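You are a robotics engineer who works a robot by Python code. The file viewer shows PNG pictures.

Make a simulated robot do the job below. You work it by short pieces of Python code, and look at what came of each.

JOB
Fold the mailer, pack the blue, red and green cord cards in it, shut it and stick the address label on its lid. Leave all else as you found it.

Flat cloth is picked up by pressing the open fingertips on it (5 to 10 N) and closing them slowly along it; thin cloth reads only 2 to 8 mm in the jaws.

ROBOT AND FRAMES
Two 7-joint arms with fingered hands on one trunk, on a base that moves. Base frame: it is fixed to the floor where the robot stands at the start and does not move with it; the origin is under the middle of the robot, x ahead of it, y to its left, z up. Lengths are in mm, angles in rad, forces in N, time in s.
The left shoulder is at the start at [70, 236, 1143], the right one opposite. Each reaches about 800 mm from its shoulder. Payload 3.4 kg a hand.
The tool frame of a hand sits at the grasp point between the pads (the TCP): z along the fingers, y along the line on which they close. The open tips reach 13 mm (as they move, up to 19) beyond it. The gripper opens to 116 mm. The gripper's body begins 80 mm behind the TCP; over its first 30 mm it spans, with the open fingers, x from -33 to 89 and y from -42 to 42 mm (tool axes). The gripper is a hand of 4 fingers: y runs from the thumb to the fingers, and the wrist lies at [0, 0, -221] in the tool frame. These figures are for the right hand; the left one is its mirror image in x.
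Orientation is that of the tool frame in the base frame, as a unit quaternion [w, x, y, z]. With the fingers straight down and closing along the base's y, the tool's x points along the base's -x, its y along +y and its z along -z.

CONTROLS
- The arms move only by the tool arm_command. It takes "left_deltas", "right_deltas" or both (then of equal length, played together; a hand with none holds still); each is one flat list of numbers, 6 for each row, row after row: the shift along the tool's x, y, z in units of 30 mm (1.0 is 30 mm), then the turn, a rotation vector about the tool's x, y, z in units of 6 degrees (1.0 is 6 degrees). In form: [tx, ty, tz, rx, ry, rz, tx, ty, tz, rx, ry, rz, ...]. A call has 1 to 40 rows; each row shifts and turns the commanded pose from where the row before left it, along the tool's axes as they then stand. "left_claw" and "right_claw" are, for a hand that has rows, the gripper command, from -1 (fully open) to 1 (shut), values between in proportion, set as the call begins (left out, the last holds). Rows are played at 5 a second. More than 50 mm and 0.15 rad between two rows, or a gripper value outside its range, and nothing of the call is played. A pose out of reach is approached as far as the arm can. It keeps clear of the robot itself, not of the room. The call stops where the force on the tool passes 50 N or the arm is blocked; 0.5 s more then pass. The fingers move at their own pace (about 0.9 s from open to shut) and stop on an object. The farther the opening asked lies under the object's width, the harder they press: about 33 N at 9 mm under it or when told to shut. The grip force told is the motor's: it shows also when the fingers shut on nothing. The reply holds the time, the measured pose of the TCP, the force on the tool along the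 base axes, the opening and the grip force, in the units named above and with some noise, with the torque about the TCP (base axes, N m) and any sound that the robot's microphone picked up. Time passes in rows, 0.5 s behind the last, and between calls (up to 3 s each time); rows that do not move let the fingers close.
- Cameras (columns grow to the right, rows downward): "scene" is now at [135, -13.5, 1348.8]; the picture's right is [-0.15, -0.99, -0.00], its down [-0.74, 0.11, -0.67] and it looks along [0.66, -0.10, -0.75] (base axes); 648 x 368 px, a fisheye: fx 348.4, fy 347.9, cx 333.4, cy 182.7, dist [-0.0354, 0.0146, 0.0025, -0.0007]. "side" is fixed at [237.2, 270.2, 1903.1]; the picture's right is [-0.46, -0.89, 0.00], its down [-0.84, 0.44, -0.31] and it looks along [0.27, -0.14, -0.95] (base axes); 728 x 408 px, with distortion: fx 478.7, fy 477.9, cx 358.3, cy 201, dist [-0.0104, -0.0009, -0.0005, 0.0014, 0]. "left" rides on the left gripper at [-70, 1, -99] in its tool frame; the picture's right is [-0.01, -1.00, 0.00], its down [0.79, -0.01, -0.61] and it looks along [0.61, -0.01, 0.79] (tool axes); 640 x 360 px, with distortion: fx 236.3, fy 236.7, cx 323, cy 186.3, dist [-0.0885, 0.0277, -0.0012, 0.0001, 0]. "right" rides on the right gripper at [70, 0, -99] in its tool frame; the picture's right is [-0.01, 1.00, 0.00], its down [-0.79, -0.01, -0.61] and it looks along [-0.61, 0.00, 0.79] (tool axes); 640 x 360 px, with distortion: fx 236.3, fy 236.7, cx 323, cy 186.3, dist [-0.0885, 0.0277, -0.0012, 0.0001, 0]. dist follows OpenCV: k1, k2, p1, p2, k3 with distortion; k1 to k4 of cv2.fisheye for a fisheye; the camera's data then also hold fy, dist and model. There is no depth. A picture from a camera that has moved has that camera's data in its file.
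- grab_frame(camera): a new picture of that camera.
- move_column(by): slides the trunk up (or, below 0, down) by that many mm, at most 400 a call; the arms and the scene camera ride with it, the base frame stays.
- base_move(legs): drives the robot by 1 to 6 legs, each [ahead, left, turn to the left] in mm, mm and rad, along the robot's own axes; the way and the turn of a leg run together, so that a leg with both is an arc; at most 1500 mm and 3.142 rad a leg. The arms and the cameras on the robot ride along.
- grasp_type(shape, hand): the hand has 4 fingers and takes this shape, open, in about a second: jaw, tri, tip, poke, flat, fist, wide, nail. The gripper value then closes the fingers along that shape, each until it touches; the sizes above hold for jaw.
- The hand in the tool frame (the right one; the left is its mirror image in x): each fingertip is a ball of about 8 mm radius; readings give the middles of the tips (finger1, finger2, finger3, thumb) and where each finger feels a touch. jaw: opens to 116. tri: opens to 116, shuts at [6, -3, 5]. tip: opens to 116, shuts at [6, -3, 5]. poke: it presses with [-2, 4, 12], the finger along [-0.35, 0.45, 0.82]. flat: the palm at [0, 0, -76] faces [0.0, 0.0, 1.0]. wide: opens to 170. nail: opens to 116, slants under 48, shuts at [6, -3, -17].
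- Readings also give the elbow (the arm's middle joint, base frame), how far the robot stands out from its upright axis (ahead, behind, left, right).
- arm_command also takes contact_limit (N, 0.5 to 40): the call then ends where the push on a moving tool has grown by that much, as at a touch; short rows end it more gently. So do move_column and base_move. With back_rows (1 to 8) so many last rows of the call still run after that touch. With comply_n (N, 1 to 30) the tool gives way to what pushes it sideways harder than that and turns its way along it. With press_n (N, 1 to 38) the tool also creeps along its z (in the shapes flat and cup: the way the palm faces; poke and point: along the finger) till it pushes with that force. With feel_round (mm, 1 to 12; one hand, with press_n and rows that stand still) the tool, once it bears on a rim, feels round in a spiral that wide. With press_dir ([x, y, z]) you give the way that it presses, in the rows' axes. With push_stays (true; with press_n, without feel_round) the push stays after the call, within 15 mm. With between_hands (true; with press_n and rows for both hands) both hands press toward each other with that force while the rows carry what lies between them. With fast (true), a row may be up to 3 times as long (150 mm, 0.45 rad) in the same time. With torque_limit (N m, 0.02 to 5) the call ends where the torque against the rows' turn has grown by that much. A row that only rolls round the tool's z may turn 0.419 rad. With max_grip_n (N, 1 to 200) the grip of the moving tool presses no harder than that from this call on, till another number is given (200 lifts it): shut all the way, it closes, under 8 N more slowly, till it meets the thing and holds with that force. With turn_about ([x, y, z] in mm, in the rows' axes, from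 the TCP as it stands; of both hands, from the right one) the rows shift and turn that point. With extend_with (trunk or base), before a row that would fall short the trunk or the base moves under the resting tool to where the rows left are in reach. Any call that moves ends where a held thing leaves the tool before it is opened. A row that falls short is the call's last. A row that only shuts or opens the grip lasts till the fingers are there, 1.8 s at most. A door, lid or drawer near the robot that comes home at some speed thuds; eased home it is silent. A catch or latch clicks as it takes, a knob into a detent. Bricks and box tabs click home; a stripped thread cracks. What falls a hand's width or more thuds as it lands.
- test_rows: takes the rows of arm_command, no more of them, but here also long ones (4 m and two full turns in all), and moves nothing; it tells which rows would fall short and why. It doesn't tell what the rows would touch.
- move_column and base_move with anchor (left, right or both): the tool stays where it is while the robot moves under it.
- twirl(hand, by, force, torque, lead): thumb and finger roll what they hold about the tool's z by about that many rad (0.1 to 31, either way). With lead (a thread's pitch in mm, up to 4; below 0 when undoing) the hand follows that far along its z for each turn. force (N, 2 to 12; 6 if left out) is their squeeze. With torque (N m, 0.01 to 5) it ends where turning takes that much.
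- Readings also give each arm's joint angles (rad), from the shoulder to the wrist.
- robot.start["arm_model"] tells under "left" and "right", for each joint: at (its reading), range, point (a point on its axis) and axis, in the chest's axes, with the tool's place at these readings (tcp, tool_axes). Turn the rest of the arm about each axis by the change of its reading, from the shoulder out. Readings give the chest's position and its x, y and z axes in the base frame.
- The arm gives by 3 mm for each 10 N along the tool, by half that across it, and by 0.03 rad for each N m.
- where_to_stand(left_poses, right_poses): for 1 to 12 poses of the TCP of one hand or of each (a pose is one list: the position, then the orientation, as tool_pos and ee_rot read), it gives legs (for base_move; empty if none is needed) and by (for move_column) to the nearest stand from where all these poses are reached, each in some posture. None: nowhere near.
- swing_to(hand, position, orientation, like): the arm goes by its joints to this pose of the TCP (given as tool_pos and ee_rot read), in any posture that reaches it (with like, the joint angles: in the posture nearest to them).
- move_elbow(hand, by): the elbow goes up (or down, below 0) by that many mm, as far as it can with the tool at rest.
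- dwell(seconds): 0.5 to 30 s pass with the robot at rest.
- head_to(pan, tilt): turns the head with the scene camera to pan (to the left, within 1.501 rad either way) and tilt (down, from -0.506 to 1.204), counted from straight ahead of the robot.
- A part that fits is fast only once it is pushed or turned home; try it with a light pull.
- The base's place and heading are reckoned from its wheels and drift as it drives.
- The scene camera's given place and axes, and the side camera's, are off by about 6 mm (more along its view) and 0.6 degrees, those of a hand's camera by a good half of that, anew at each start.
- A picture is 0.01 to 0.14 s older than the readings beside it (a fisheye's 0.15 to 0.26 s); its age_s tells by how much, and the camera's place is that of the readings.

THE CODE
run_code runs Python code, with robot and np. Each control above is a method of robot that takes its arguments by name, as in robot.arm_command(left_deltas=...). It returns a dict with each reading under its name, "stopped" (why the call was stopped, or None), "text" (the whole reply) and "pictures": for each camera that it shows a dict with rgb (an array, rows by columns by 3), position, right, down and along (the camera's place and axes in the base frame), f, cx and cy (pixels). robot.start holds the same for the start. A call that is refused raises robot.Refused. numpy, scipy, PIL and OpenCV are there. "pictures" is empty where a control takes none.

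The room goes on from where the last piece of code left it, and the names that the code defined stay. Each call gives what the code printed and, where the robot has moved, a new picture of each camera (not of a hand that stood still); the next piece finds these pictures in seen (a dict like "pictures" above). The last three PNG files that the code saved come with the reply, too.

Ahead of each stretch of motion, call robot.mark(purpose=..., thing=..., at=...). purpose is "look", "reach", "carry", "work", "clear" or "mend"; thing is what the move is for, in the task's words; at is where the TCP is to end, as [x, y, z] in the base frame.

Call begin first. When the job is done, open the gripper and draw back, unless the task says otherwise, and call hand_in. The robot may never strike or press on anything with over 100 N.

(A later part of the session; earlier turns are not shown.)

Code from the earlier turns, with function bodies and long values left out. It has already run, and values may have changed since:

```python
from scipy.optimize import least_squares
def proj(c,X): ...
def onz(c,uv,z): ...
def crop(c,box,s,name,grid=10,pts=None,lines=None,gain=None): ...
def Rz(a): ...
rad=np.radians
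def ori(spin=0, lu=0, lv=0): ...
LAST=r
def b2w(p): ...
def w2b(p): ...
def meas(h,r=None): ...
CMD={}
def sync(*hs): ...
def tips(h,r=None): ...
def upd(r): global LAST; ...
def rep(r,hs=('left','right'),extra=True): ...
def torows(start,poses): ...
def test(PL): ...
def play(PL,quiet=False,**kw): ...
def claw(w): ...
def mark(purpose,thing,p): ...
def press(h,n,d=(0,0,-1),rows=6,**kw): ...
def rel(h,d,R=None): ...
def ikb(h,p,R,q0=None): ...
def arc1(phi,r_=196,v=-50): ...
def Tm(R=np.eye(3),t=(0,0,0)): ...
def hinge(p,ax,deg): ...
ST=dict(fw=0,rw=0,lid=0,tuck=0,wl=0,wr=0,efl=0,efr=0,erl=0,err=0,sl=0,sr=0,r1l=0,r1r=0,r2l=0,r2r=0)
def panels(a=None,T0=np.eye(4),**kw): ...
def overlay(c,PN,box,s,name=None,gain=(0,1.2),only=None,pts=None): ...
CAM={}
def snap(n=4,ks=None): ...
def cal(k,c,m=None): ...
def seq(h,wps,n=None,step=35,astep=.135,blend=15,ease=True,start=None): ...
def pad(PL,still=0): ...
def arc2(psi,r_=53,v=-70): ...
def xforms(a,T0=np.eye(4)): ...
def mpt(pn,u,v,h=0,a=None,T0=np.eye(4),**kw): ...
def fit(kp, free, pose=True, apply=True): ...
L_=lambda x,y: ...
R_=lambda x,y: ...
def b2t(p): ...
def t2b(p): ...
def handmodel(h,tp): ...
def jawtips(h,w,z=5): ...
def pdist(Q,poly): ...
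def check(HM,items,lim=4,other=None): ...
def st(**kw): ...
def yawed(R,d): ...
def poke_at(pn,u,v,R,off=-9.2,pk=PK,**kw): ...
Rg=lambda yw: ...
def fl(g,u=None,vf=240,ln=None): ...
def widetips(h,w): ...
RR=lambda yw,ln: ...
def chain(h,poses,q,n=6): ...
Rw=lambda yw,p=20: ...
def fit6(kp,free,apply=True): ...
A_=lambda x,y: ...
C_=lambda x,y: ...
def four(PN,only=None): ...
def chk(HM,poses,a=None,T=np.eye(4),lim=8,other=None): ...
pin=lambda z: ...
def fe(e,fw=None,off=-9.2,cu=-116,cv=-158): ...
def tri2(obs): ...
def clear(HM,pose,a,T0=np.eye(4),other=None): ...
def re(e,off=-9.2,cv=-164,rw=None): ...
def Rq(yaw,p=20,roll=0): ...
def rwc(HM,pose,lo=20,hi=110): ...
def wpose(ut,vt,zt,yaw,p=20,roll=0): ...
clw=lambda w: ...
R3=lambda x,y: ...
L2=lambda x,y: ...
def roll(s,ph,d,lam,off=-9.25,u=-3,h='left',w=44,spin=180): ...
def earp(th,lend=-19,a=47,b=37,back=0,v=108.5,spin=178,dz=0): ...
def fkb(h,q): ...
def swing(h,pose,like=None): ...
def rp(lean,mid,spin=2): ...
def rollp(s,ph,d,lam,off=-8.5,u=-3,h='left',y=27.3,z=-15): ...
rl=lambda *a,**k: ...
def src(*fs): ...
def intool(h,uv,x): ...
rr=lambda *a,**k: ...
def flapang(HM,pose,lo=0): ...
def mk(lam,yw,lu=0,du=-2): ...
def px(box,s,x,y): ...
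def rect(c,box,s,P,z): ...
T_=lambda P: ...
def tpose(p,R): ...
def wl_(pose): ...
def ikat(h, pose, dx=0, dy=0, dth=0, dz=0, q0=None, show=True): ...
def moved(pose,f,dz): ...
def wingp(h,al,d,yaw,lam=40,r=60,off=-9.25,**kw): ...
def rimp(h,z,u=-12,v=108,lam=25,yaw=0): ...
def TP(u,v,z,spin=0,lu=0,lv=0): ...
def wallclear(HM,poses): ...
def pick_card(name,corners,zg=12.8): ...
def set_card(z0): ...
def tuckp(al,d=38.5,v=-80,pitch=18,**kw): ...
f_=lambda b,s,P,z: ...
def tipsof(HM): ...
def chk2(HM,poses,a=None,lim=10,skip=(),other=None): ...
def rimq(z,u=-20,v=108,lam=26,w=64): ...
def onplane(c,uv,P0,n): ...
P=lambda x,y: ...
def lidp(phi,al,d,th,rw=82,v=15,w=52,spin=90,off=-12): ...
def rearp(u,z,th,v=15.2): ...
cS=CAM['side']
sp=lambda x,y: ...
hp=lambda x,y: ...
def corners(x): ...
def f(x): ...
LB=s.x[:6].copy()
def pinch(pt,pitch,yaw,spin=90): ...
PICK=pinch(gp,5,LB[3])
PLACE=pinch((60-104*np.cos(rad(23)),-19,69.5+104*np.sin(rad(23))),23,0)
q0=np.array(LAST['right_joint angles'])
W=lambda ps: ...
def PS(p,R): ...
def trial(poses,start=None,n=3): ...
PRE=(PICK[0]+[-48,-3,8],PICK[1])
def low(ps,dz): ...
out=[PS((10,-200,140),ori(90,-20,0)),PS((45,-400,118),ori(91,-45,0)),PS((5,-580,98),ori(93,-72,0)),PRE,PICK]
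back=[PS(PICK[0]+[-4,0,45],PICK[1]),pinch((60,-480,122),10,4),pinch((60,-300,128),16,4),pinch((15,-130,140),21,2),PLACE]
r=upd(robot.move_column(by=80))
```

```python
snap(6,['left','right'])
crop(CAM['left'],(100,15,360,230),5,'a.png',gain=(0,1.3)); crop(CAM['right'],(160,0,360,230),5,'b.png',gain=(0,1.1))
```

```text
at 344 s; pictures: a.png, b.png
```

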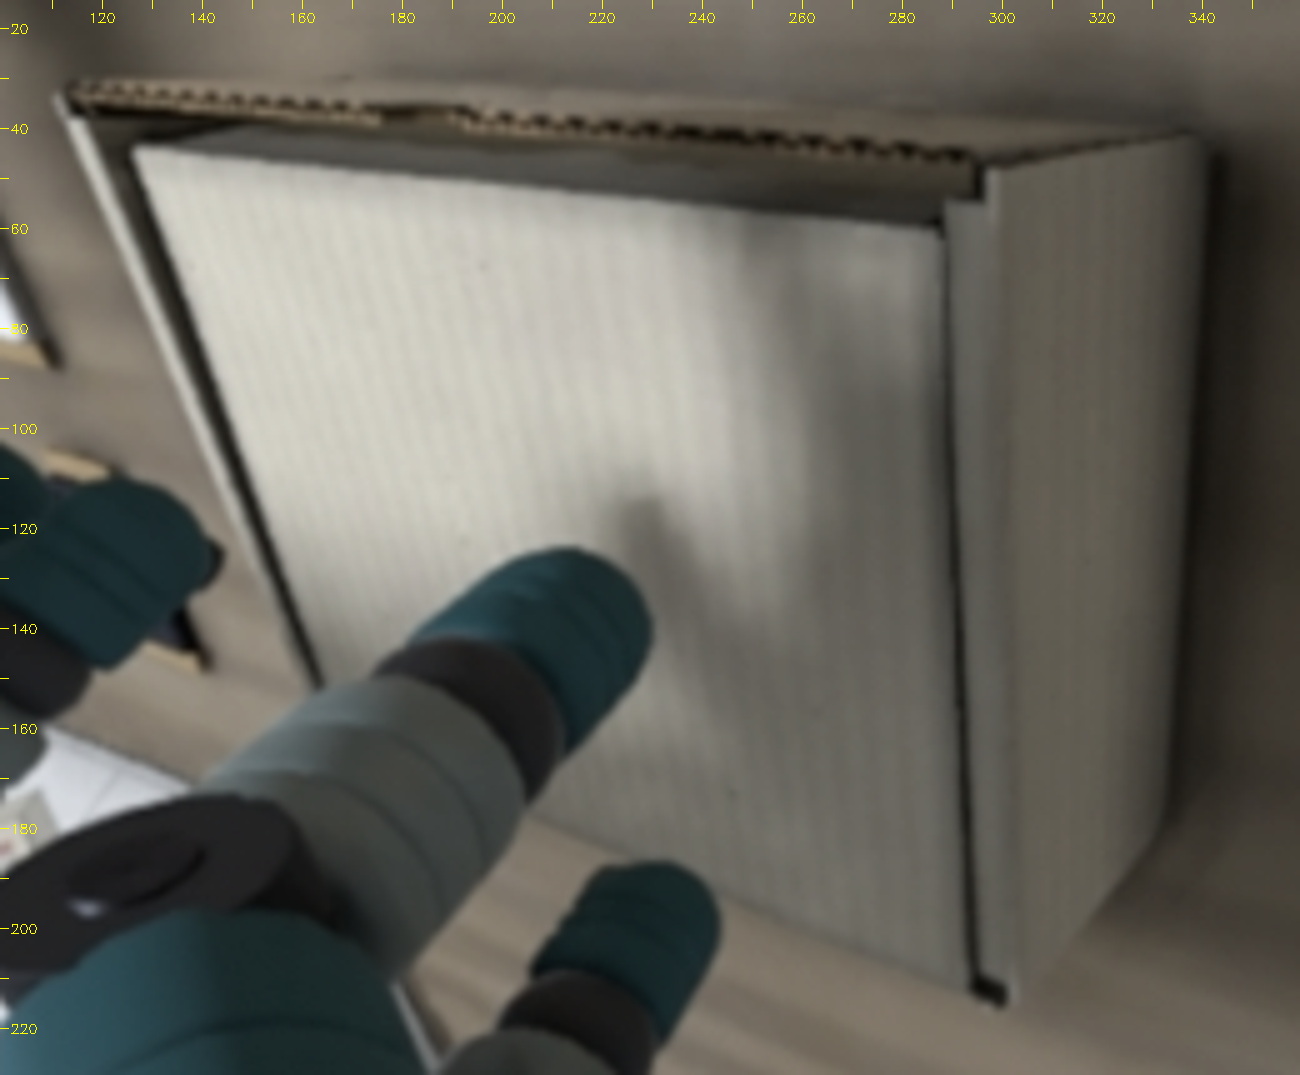

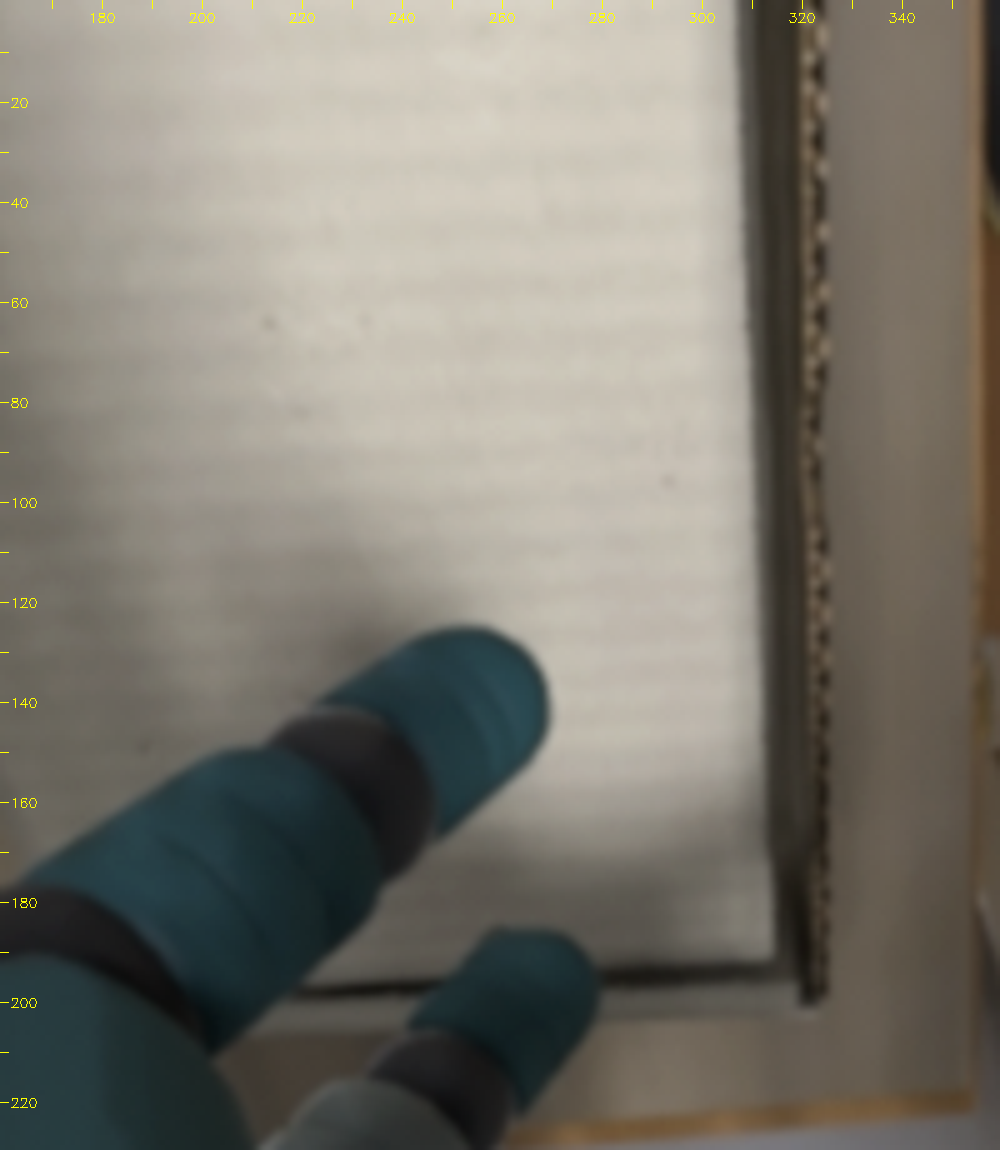

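```python
PRE=(PICK[0]+[-46,-3,5],PICK[1])
out=[PS((10,-200,145),ori(90,-20,0)),PS((40,-400,122),ori(91,-46,0)),PS((-8,-575,100),ori(93,-74,0)),PRE]
S=seq('right',out,step=42,astep=.14,blend=40); D=seq('right',out,n=60,blend=40)
HR30=handmodel('right',jawtips('right',30,5)); chk2(HR30,D,lim=40)
def prclear(HM,ps):
    C,r_,nm=HM; Q=(C@ps[1].T+ps[0]-LB[:3]*[1,1,0])@Rz(rad(LB[3])); out=[]
    for lo,hi in (((24,-60,0),(145,60,73)),((0,-38,73),(115,38,74))):
        d=np.linalg.norm(np.maximum(0,np.maximum(np.array(lo)-Q,Q-np.array(hi))),axis=1)-r_; out.append(round(d.min(),1))
    return out
print([prclear(HR30,p) for p in D[-24::3]],prclear(HR30,PICK)); chk2(HR30,[PICK],lim=40)
r=test({'right':S})
if 'every row' in r['text']:
    mark('reach','address label',PICK[0])
    r=play({'right':S},right_claw=claw(30)); print(tips('right'),w2b(LAST['right_elbow']) if 'right_elbow' in LAST else [k for k in LAST if 'elbow' in k])
    snap(3)
    C=corners(LB); PNl={'lab':np.array([C[k] for k in('FL','FR','BR','BL','FL')])}
    overlay(CAM['right'],PNl,(160,60,480,360),4,'a.png',gain=(0,1.0)); overlay(CAM['side'],PNl,(395,80,535,220),8,'c.png',gain=(0,1.0)); overlay(CAM['scene'],PNl,(470,150,648,330),6,'b.png',gain=(0,1.0))
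```

```text
f0p-table 26@59; f1p-table 26@59; f0m-table 29@59; f1m-table 29@59
[[np.float64(171.6), np.float64(179.2)], [np.float64(137.7), np.float64(151.7)], [np.float64(104.9), np.float64(123.5)], [np.float64(75.3), np.float64(89.6)], [np.float64(52.3), np.float64(57.5)], [np.float64(44.0), np.float64(30.9)], [np.float64(48.0), np.float64(25.0)], [np.float64(51.5), np.float64(30.1)]] [np.float64(7.0), np.float64(14.2)]
  f0p-table 21@0; f1p-table 21@0; f0m-table 24@0; f1m-table 24@0; f0t-table 37@0; f1t-table 37@0
19 rows; every row is in reach
right fingertips at the last pose, as now bent (base frame): [[524.0, -201.0, 808.0], [518.0, -164.0, 809.0], [524.0, -163.0, 875.0], [528.0, -200.0, 875.0]]
t 349.2 stopped: None
  right p [ -16.2 -665.6   79.7] cmd-p [ 1.6 -1.  -0.5] ang 0.3 F [ 0.5 -0.2 -0.7] w 30.0 g 0.0 q [0.69, 1.45, -2.16, 1.46, -1.51, -1.38, 0.02]
   | right joints allow a turn about the tool's z of: [2.967, -2.967]
[[ -12.2 -683.9   56.6]
 [ -14.9 -647.    55.9]
 [ -10.1 -645.9  102.8]
 [  -8.1 -683.6  101.9]] [-273.4 -650.1  400.4]
at 349 s; pictures: scene, right, side, a.png, c.png, b.png
```

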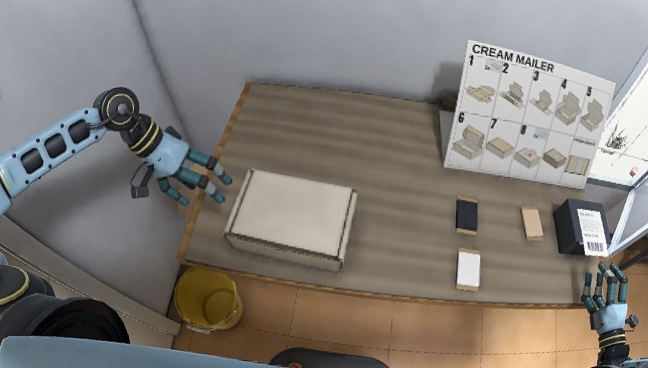

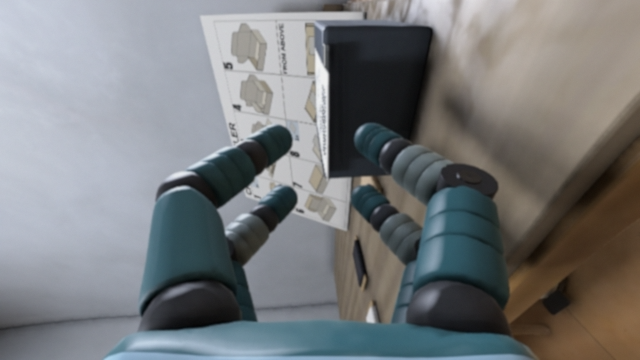

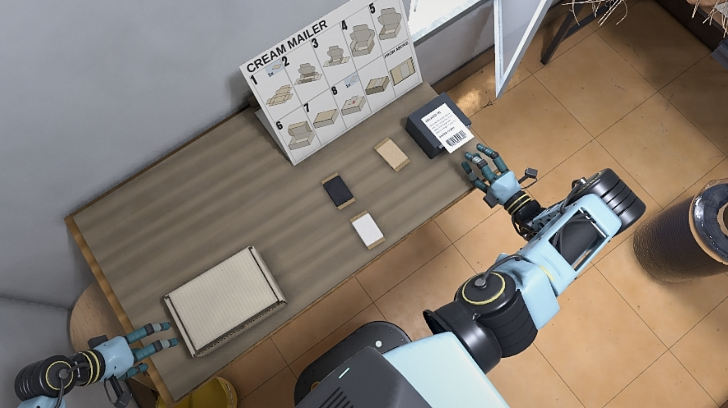

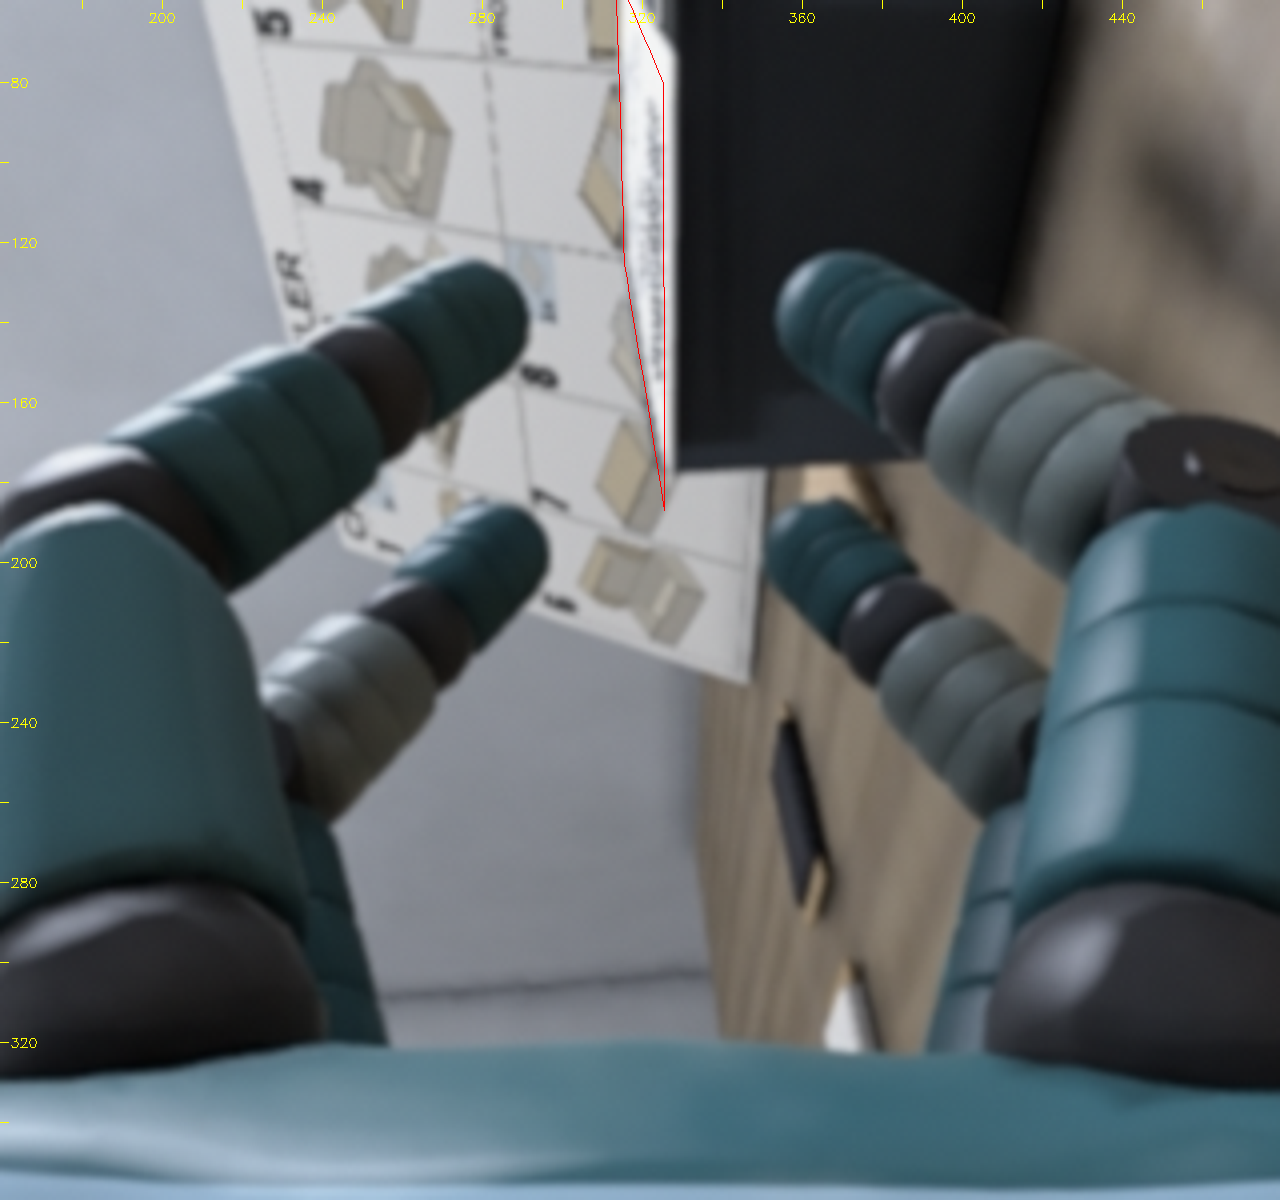

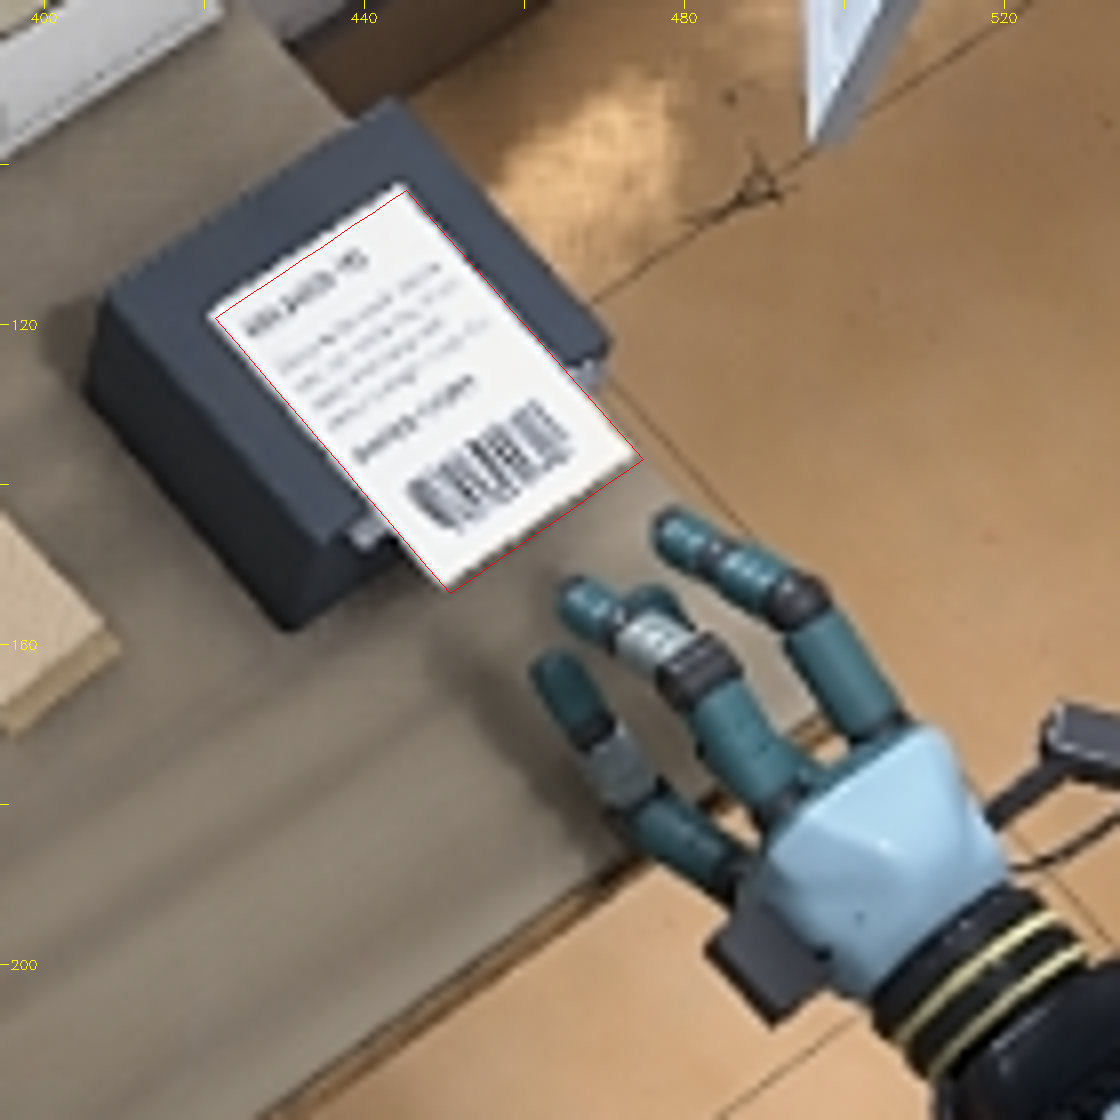

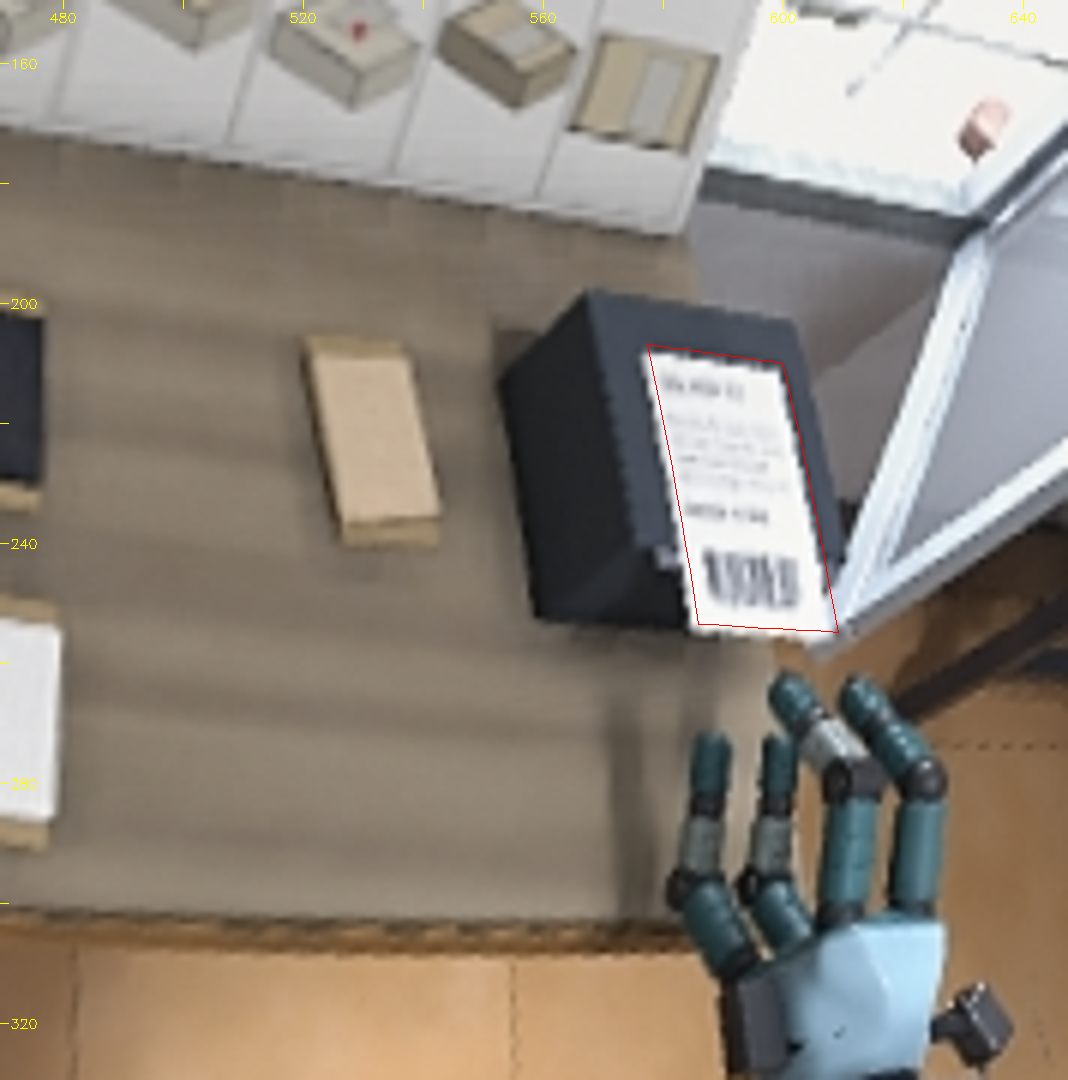

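```python
c3=CAM['right']; crop(c3,(290,30,360,200),8,'a.png',gain=(0,1.0))
rp=lambda x,y:np.array([160+x/4-.5,60+y/4-.5])
def f2(x):
    C={k:b2w(p) for k,p in corners(x).items()}; r=list(f(x)*0.5)
    r+=list((proj(c3,C['FR'])[0]-rp(676,52))*.6)+list((proj(c3,C['FL'])[0]-rp(676,478))*.8)
    return np.array(r)
s=least_squares(f2,np.r_[LB,2.4,1.3]); print(s.x,np.round(s.fun[-4:],1))
# side camera against the fingertips it sees
cS2=CAM['side']; obs=[(678,533),(585,602),(557,678)]
for o,t in zip(obs,tips('right')[[3,2,1]]):
    q=w2b(onz(cS2,np.array([395+o[0]/8-.5,80+o[1]/8-.5]),764+t[2])[0]); print(t,q-t)
for k,p in dict(FL=(555,736),FR=(792,568)).items(): print(k,w2b(onz(cS,sp(*p),764+72)[0]))
```

```text
[  29.4 -667.6   71.5    3.9  115.7   75.5   -1.2    3.7] [-0.  -0.2 -0.4  0.2]
[  -8.1 -683.6  101.9] [ 3.6  0.4 -0. ]
[ -10.1 -645.9  102.8] [ 1.9 -0.5 -0. ]
[ -14.9 -647.    55.9] [ 2.1  2.3 -0. ]
FL [  25.4 -626.1   72. ]
FR [  31.5 -701.3   72. ]
at 349 s; pictures: a.png
```

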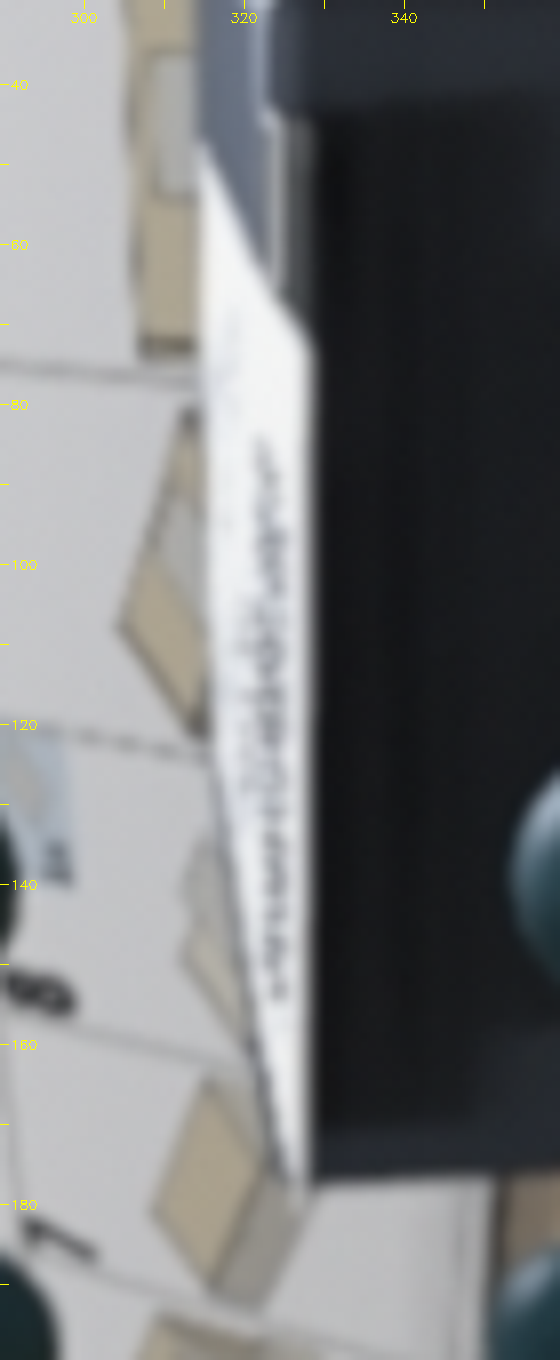

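```python
LB=np.array([27.5,-665.5,71.8,4.0,115.4,76]); ey=Rz(rad(LB[3]))@[1,0,0]
PICK=pinch(LB[:3]+11*ey,3,LB[3]); off=(CMD['right'][0]-meas('right')[0])*[.6,.8,.8]
S=seq('right',[(PICK[0]+off+[-18,-1,1],PICK[1]),(PICK[0]+off,PICK[1])],n=5,blend=4); r=test({'right':S})
if 'every row' in r['text']:
    r=play({'right':S}); print(tips('right'),tips('right').mean(0))
    snap(2,['right','side']); C=corners(LB); PNl={'lab':np.array([C[k] for k in('FL','FR','BR','BL','FL')])}
    overlay(CAM['right'],PNl,(240,0,420,260),5,'a.png',gain=(0,1.2)); overlay(CAM['side'],PNl,(395,80,535,220),8,'c.png',gain=(0,1.0))
```

```text
5 rows; every row is in reach
right fingertips at the last pose, as now bent (base frame): [[574.0, -197.0, 811.0], [569.0, -159.0, 811.0], [571.0, -159.0, 857.0], [576.0, -196.0, 857.0]]
t 350.6 stopped: None
  right p [  34.1 -664.7   70.3] cmd-p [ 0.3 -1.2  1.3] ang 0.4 F [-0.1  0.7  0.6] w 30.0 g 0.0 q [0.71, 1.34, -2.11, 1.32, -1.47, -1.33, 0.06]
   | right joints allow a turn about the tool's z of: [2.967, -2.967]
[[  39.  -682.8   47.3]
 [  36.3 -645.9   46.7]
 [  39.4 -645.2   93.7]
 [  41.4 -682.8   92.7]] [  39.  -664.2   70.1]
at 351 s; pictures: scene, right, side, a.png, c.png
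```

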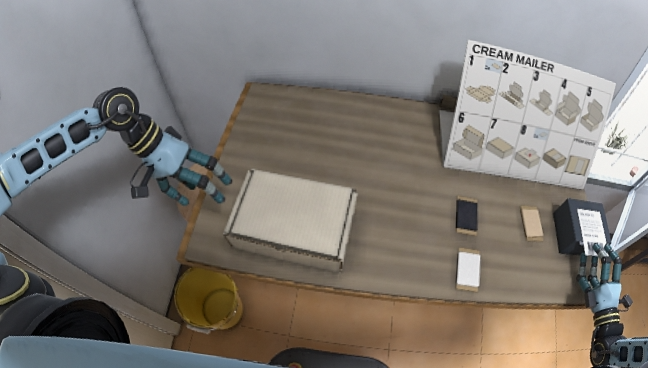

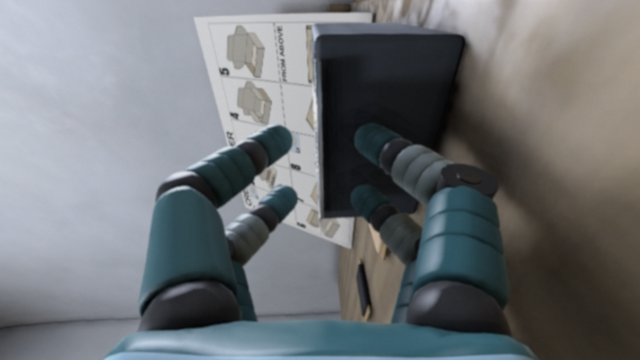

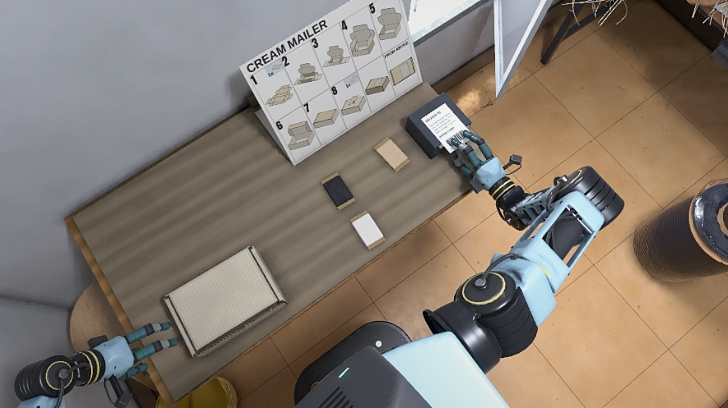

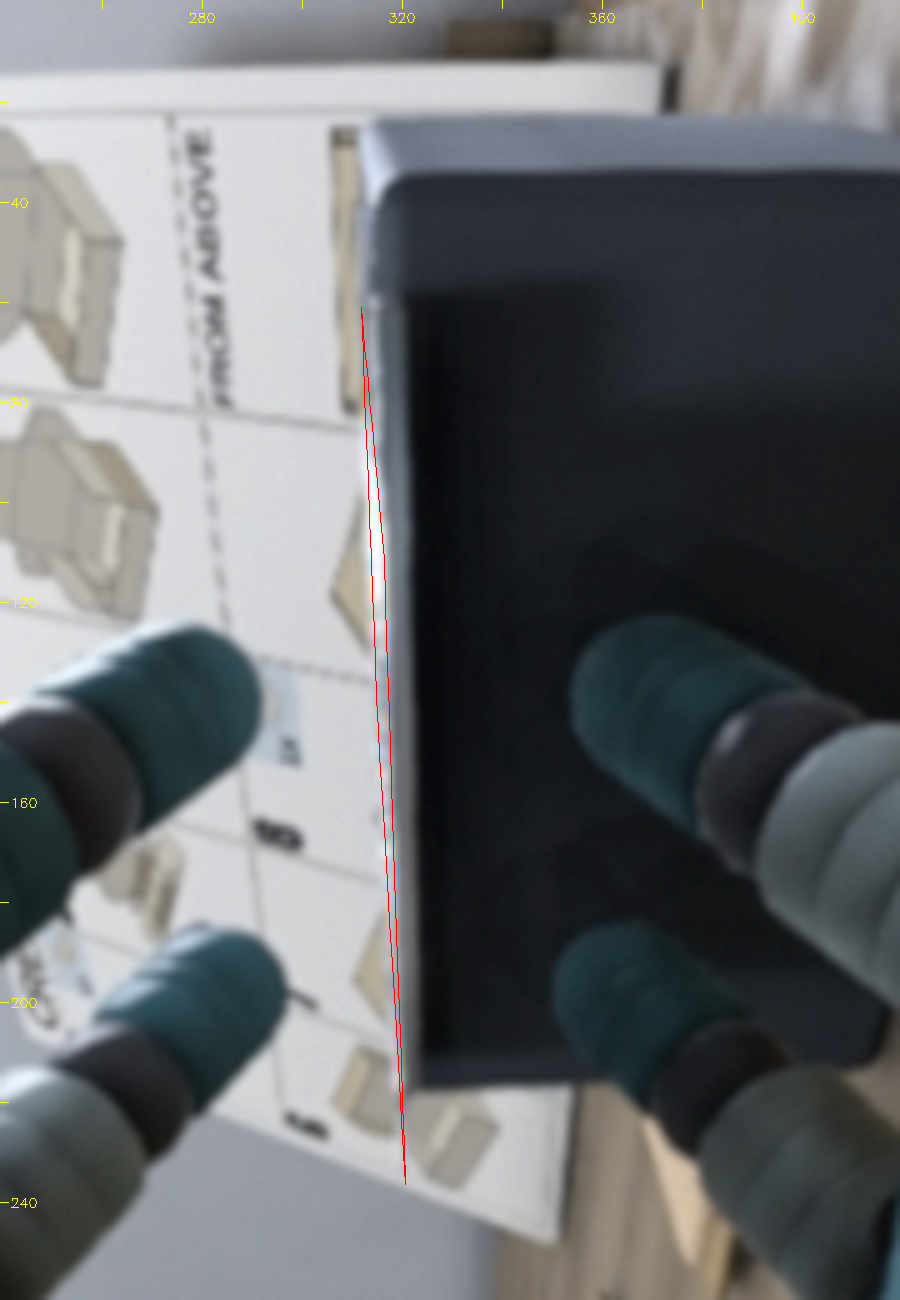

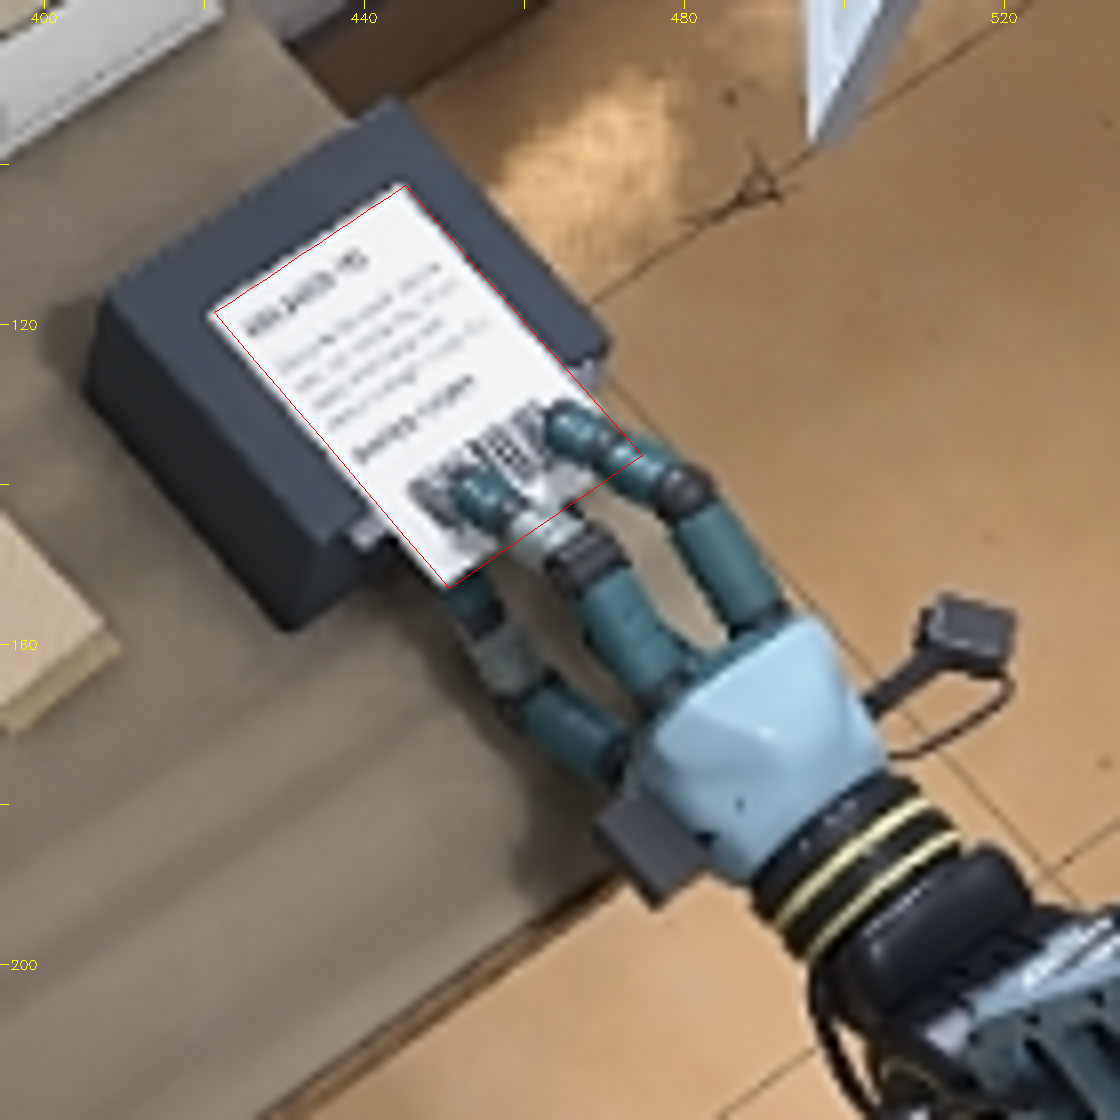

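```python
r=play({'right':[rel('right',(0,0,2.8))]*2},right_claw=1,max_grip_n=10); print(tips('right'),np.array(LAST['right_fingertips']))
if LAST['right_width']<3:
    p,R=CMD['right']
    S=seq('right',[(p+[-1,0,6],R),(p+[-6,1,26],R)],n=4,blend=3,ease=False)
    mark('carry','address label',PLACE[0])
    r=play({'right':S},contact_limit=5)
    snap(2,['right','side','scene'])
    overlay(CAM['right'],PNl,(200,0,460,300),4,'a.png',gain=(0,1.2)); overlay(CAM['side'],PNl,(395,80,535,220),8,'c.png',gain=(0,1.0))
```

```text
t 351.6 stopped: None
  right p [  33.3 -664.5   73.1] cmd-p [ 1.2 -1.4  1.3] ang 0.4 F [ 0.2 -0.  -0.4] w 9.6 g 0.0 q [0.71, 1.35, -2.11, 1.34, -1.48, -1.33, 0.05]
   | right joints allow a turn about the tool's z of: [2.967, -2.967]
[[  38.5 -683.3   59.8]
 [  36.4 -644.9   60.5]
 [  37.5 -645.3   86.1]
 [  40.4 -682.2   84.8]] [[ 19.2  12.9   4.6]
 [-19.2  12.5   5.2]
 [-18.9 -13.1   4.9]
 [ 18.1 -12.1   5.2]]
at 352 s; pictures: scene, right, side
```

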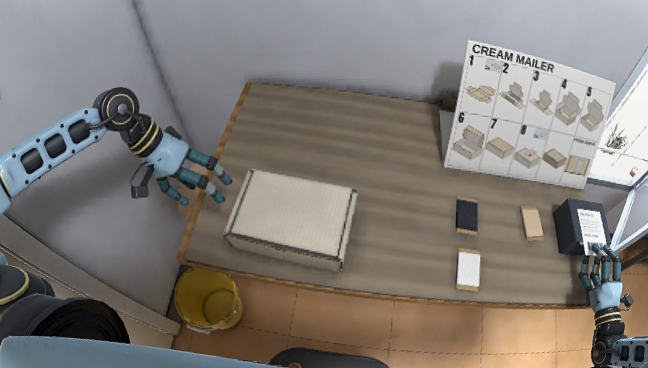

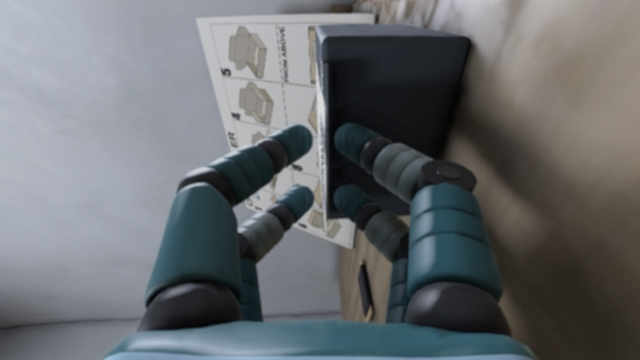

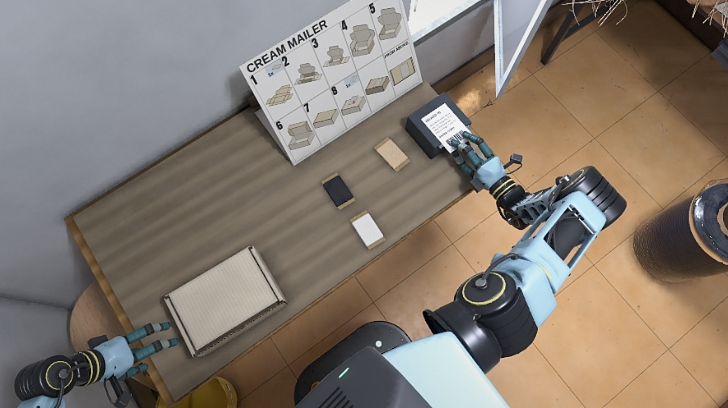

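```python
r=play({'right':[CMD['right']]},right_claw=1); print(tips('right'),np.array(LAST['right_fingertips']))
if LAST['right_width']<3:
    p,R=CMD['right']
    S=seq('right',[(p+[-1,0,6],R),(p+[-6,1,26],R)],n=4,blend=3,ease=False)
    mark('carry','address label',PLACE[0])
    r=play({'right':S},contact_limit=5)
snap(2,['right','side','scene'])
overlay(CAM['right'],PNl,(200,0,460,300),4,'a.png',gain=(0,1.2)); overlay(CAM['side'],PNl,(395,80,535,220),8,'c.png',gain=(0,1.0))
```

```text
t 352.5 stopped: None
  right p [  34.6 -666.6   73.2] cmd-p [-0.1  0.7  1.2] ang 0.4 F [2.7 0.4 0.6] w 0.2 g 9.8 q [0.71, 1.35, -2.11, 1.34, -1.48, -1.33, 0.05]
   | left_mean force: [-0.19, 0.28, 0.05]
   | right_mean force: [0.62, -0.17, 0.34]
   | right_touch: [[18.7, -0.1, 3.2], [-18.4, 0.1, 2.7], [-18.9, -0.7, 4.5], [18.3, -0.7, 3.6]]
   | right joints allow a turn about the tool's z of: [2.967, -2.967]
[[  39.6 -685.3   67. ]
 [  36.8 -647.7   67.1]
 [  37.3 -647.5   79.6]
 [  40.8 -683.9   78.8]] [[ 19.1   5.9   4. ]
 [-18.7   6.    3.9]
 [-18.9  -6.5   3.7]
 [ 17.7  -6.    4.6]]
t 354.1 stopped: None
  right p [  26.1 -663.1   99. ] cmd-p [ 2.3 -1.8  1.4] ang 0.5 F [ 0.  -0.7  0.1] w 0.3 g 9.8 q [0.75, 1.47, -2.09, 1.47, -1.53, -1.28, 0.02]
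   | right_touch: [[18.4, 0.3, 4.0], [-17.9, 0.1, 4.1], [-18.8, -0.2, 4.4], [17.7, -1.1, 3.2]]
   | right joints allow a turn about the tool's z of: [2.967, -2.967]
at 354 s; pictures: scene, right, side, a.png, c.png
```

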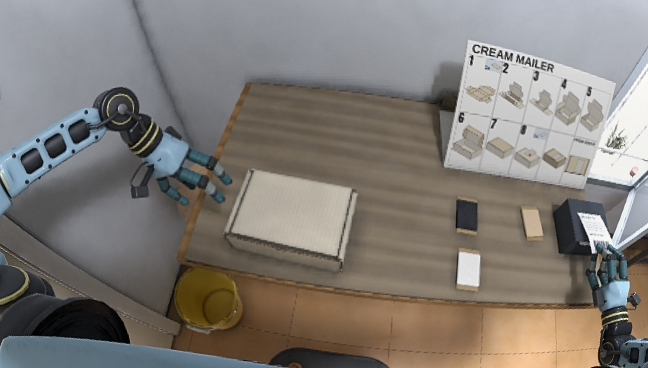

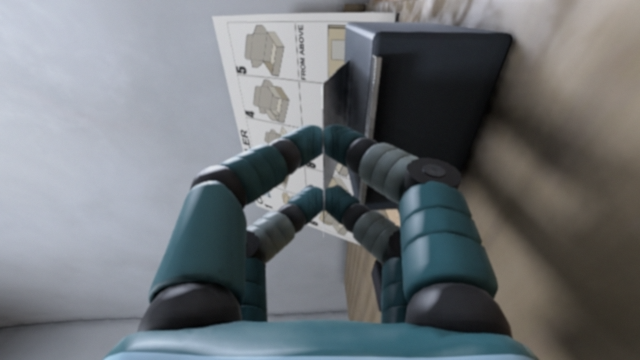

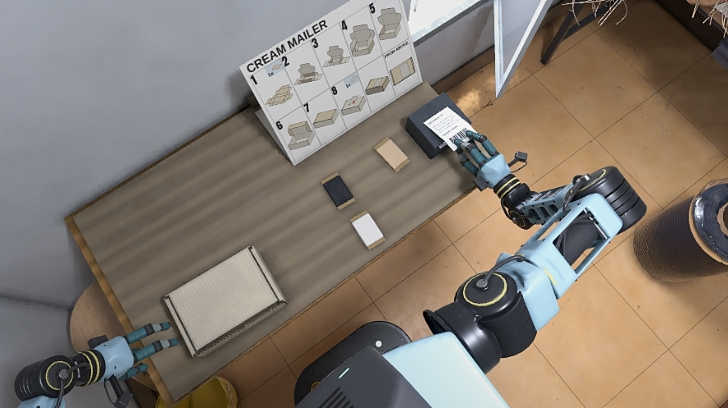

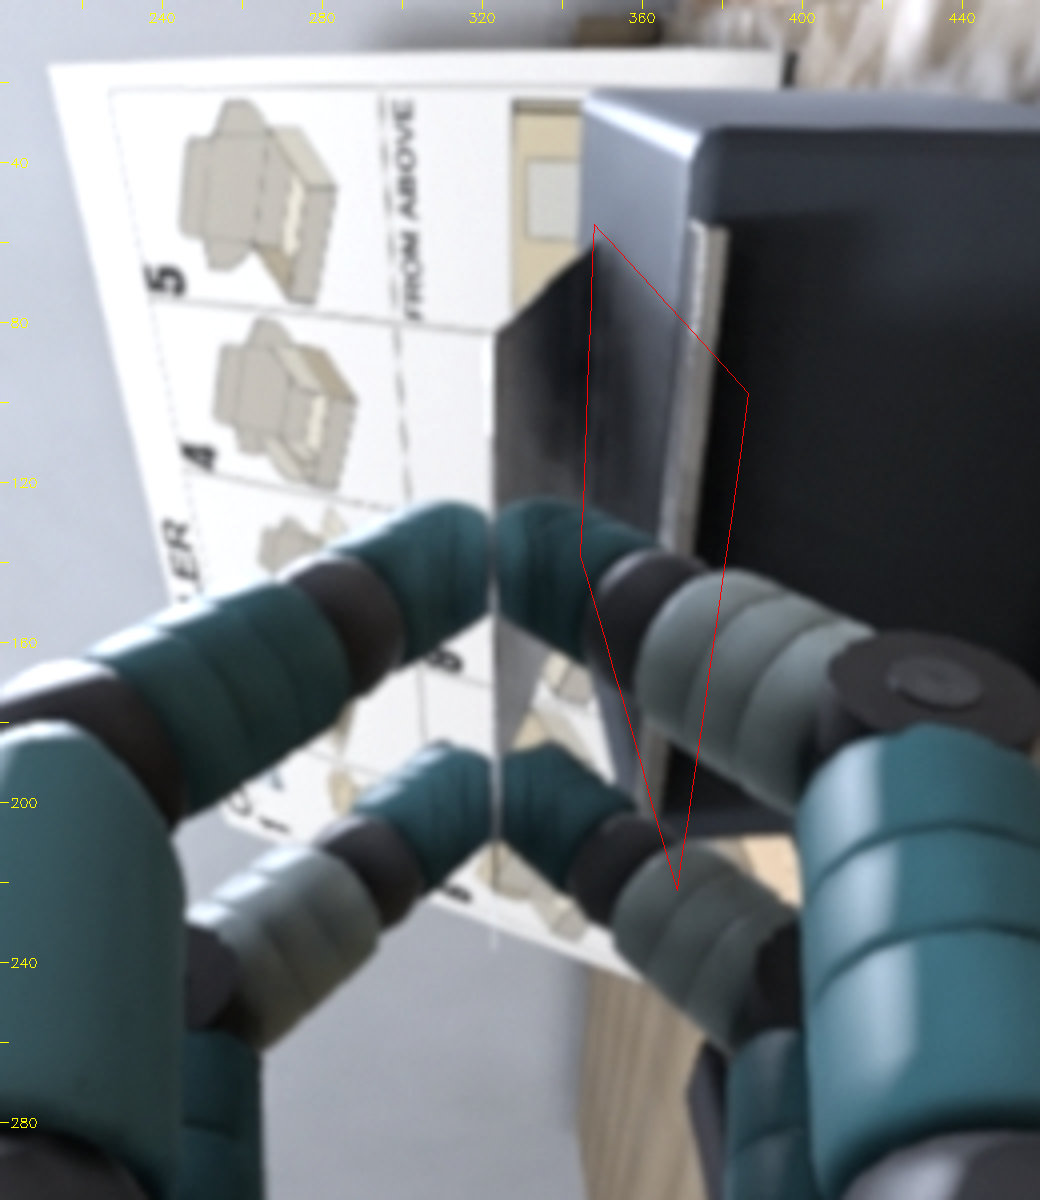

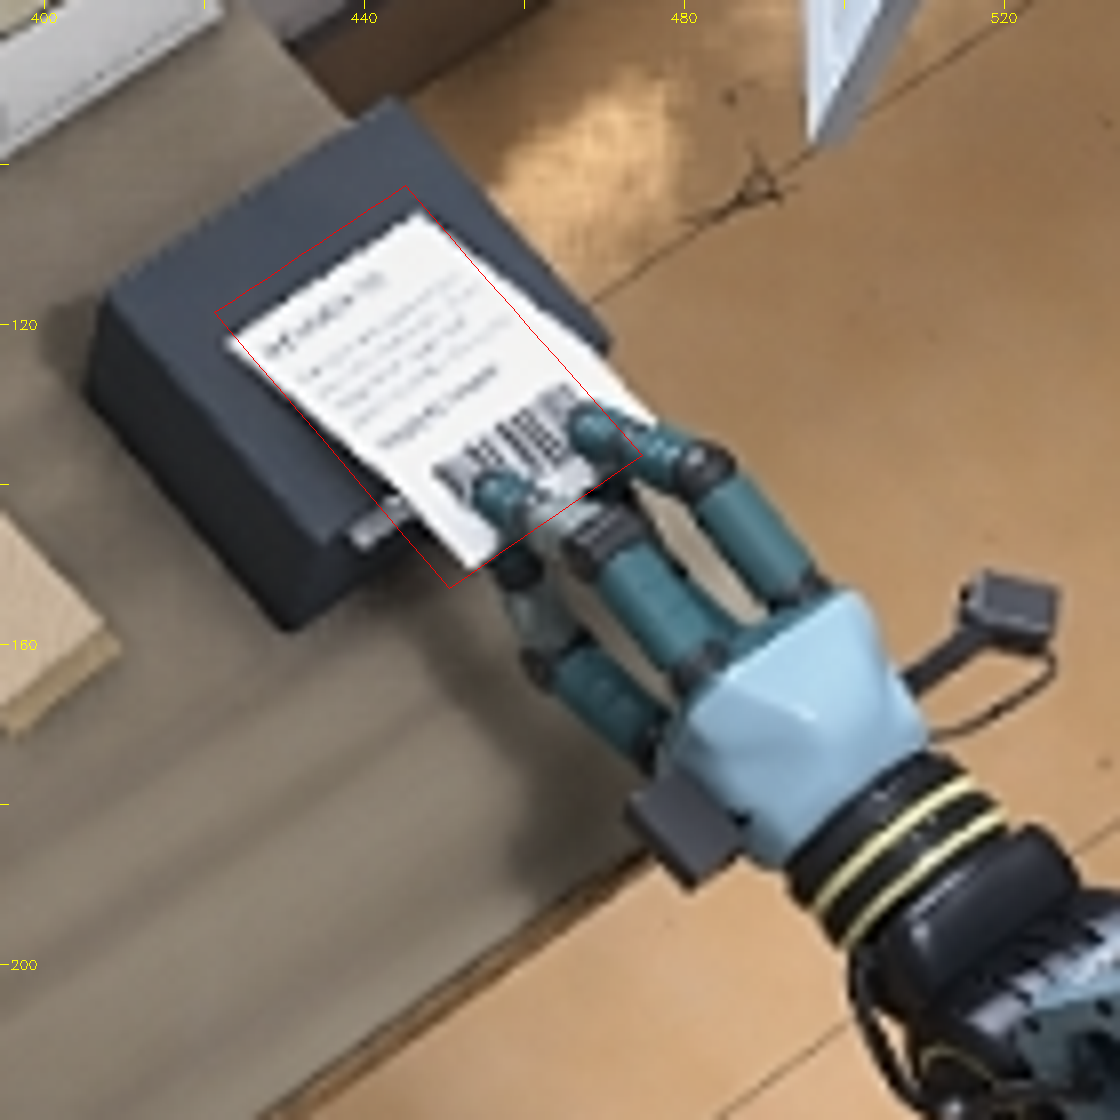

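```python
p,R=CMD['right']
wp=[(p+[-2,6,42],R),pinch((52,-560,168),3,4)]
S=seq('right',wp,step=30,blend=20); r=test({'right':S})
if 'every row' in r['text']:
    r=play({'right':S})
    snap(3,['right','side','scene'])
    crop(CAM['right'],(200,0,520,300),4,'a.png',gain=(0,1.2)); crop(CAM['side'],(370,90,510,230),8,'c.png',gain=(0,1.0)); crop(CAM['scene'],(470,150,648,330),6,'b.png',gain=(0,1.0))
```

```text
7 rows; every row is in reach
right fingertips at the last pose, as now bent (base frame): [[579.0, -91.0, 926.0], [574.0, -53.0, 925.0], [574.0, -53.0, 937.0], [579.0, -90.0, 937.0]]
t 355.9 stopped: None
  right p [  47.2 -560.7  168.3] cmd-p [-0.2  0.4 -0. ] ang 0.4 F [-0.6  0.6 -0.2] w 0.3 g 10.1 q [0.82, 1.66, -1.95, 2.0, -1.42, -1.09, -0.38]
   | right_touch: [[18.5, 0.5, 4.2], [-19.0, -0.4, 3.5], [-19.1, 0.6, 4.6], [18.0, -1.3, 4.6]]
   | right joints allow a turn about the tool's z of: [3.316, -2.618]
at 356 s; pictures: scene, right, side, a.png, c.png, b.png
```

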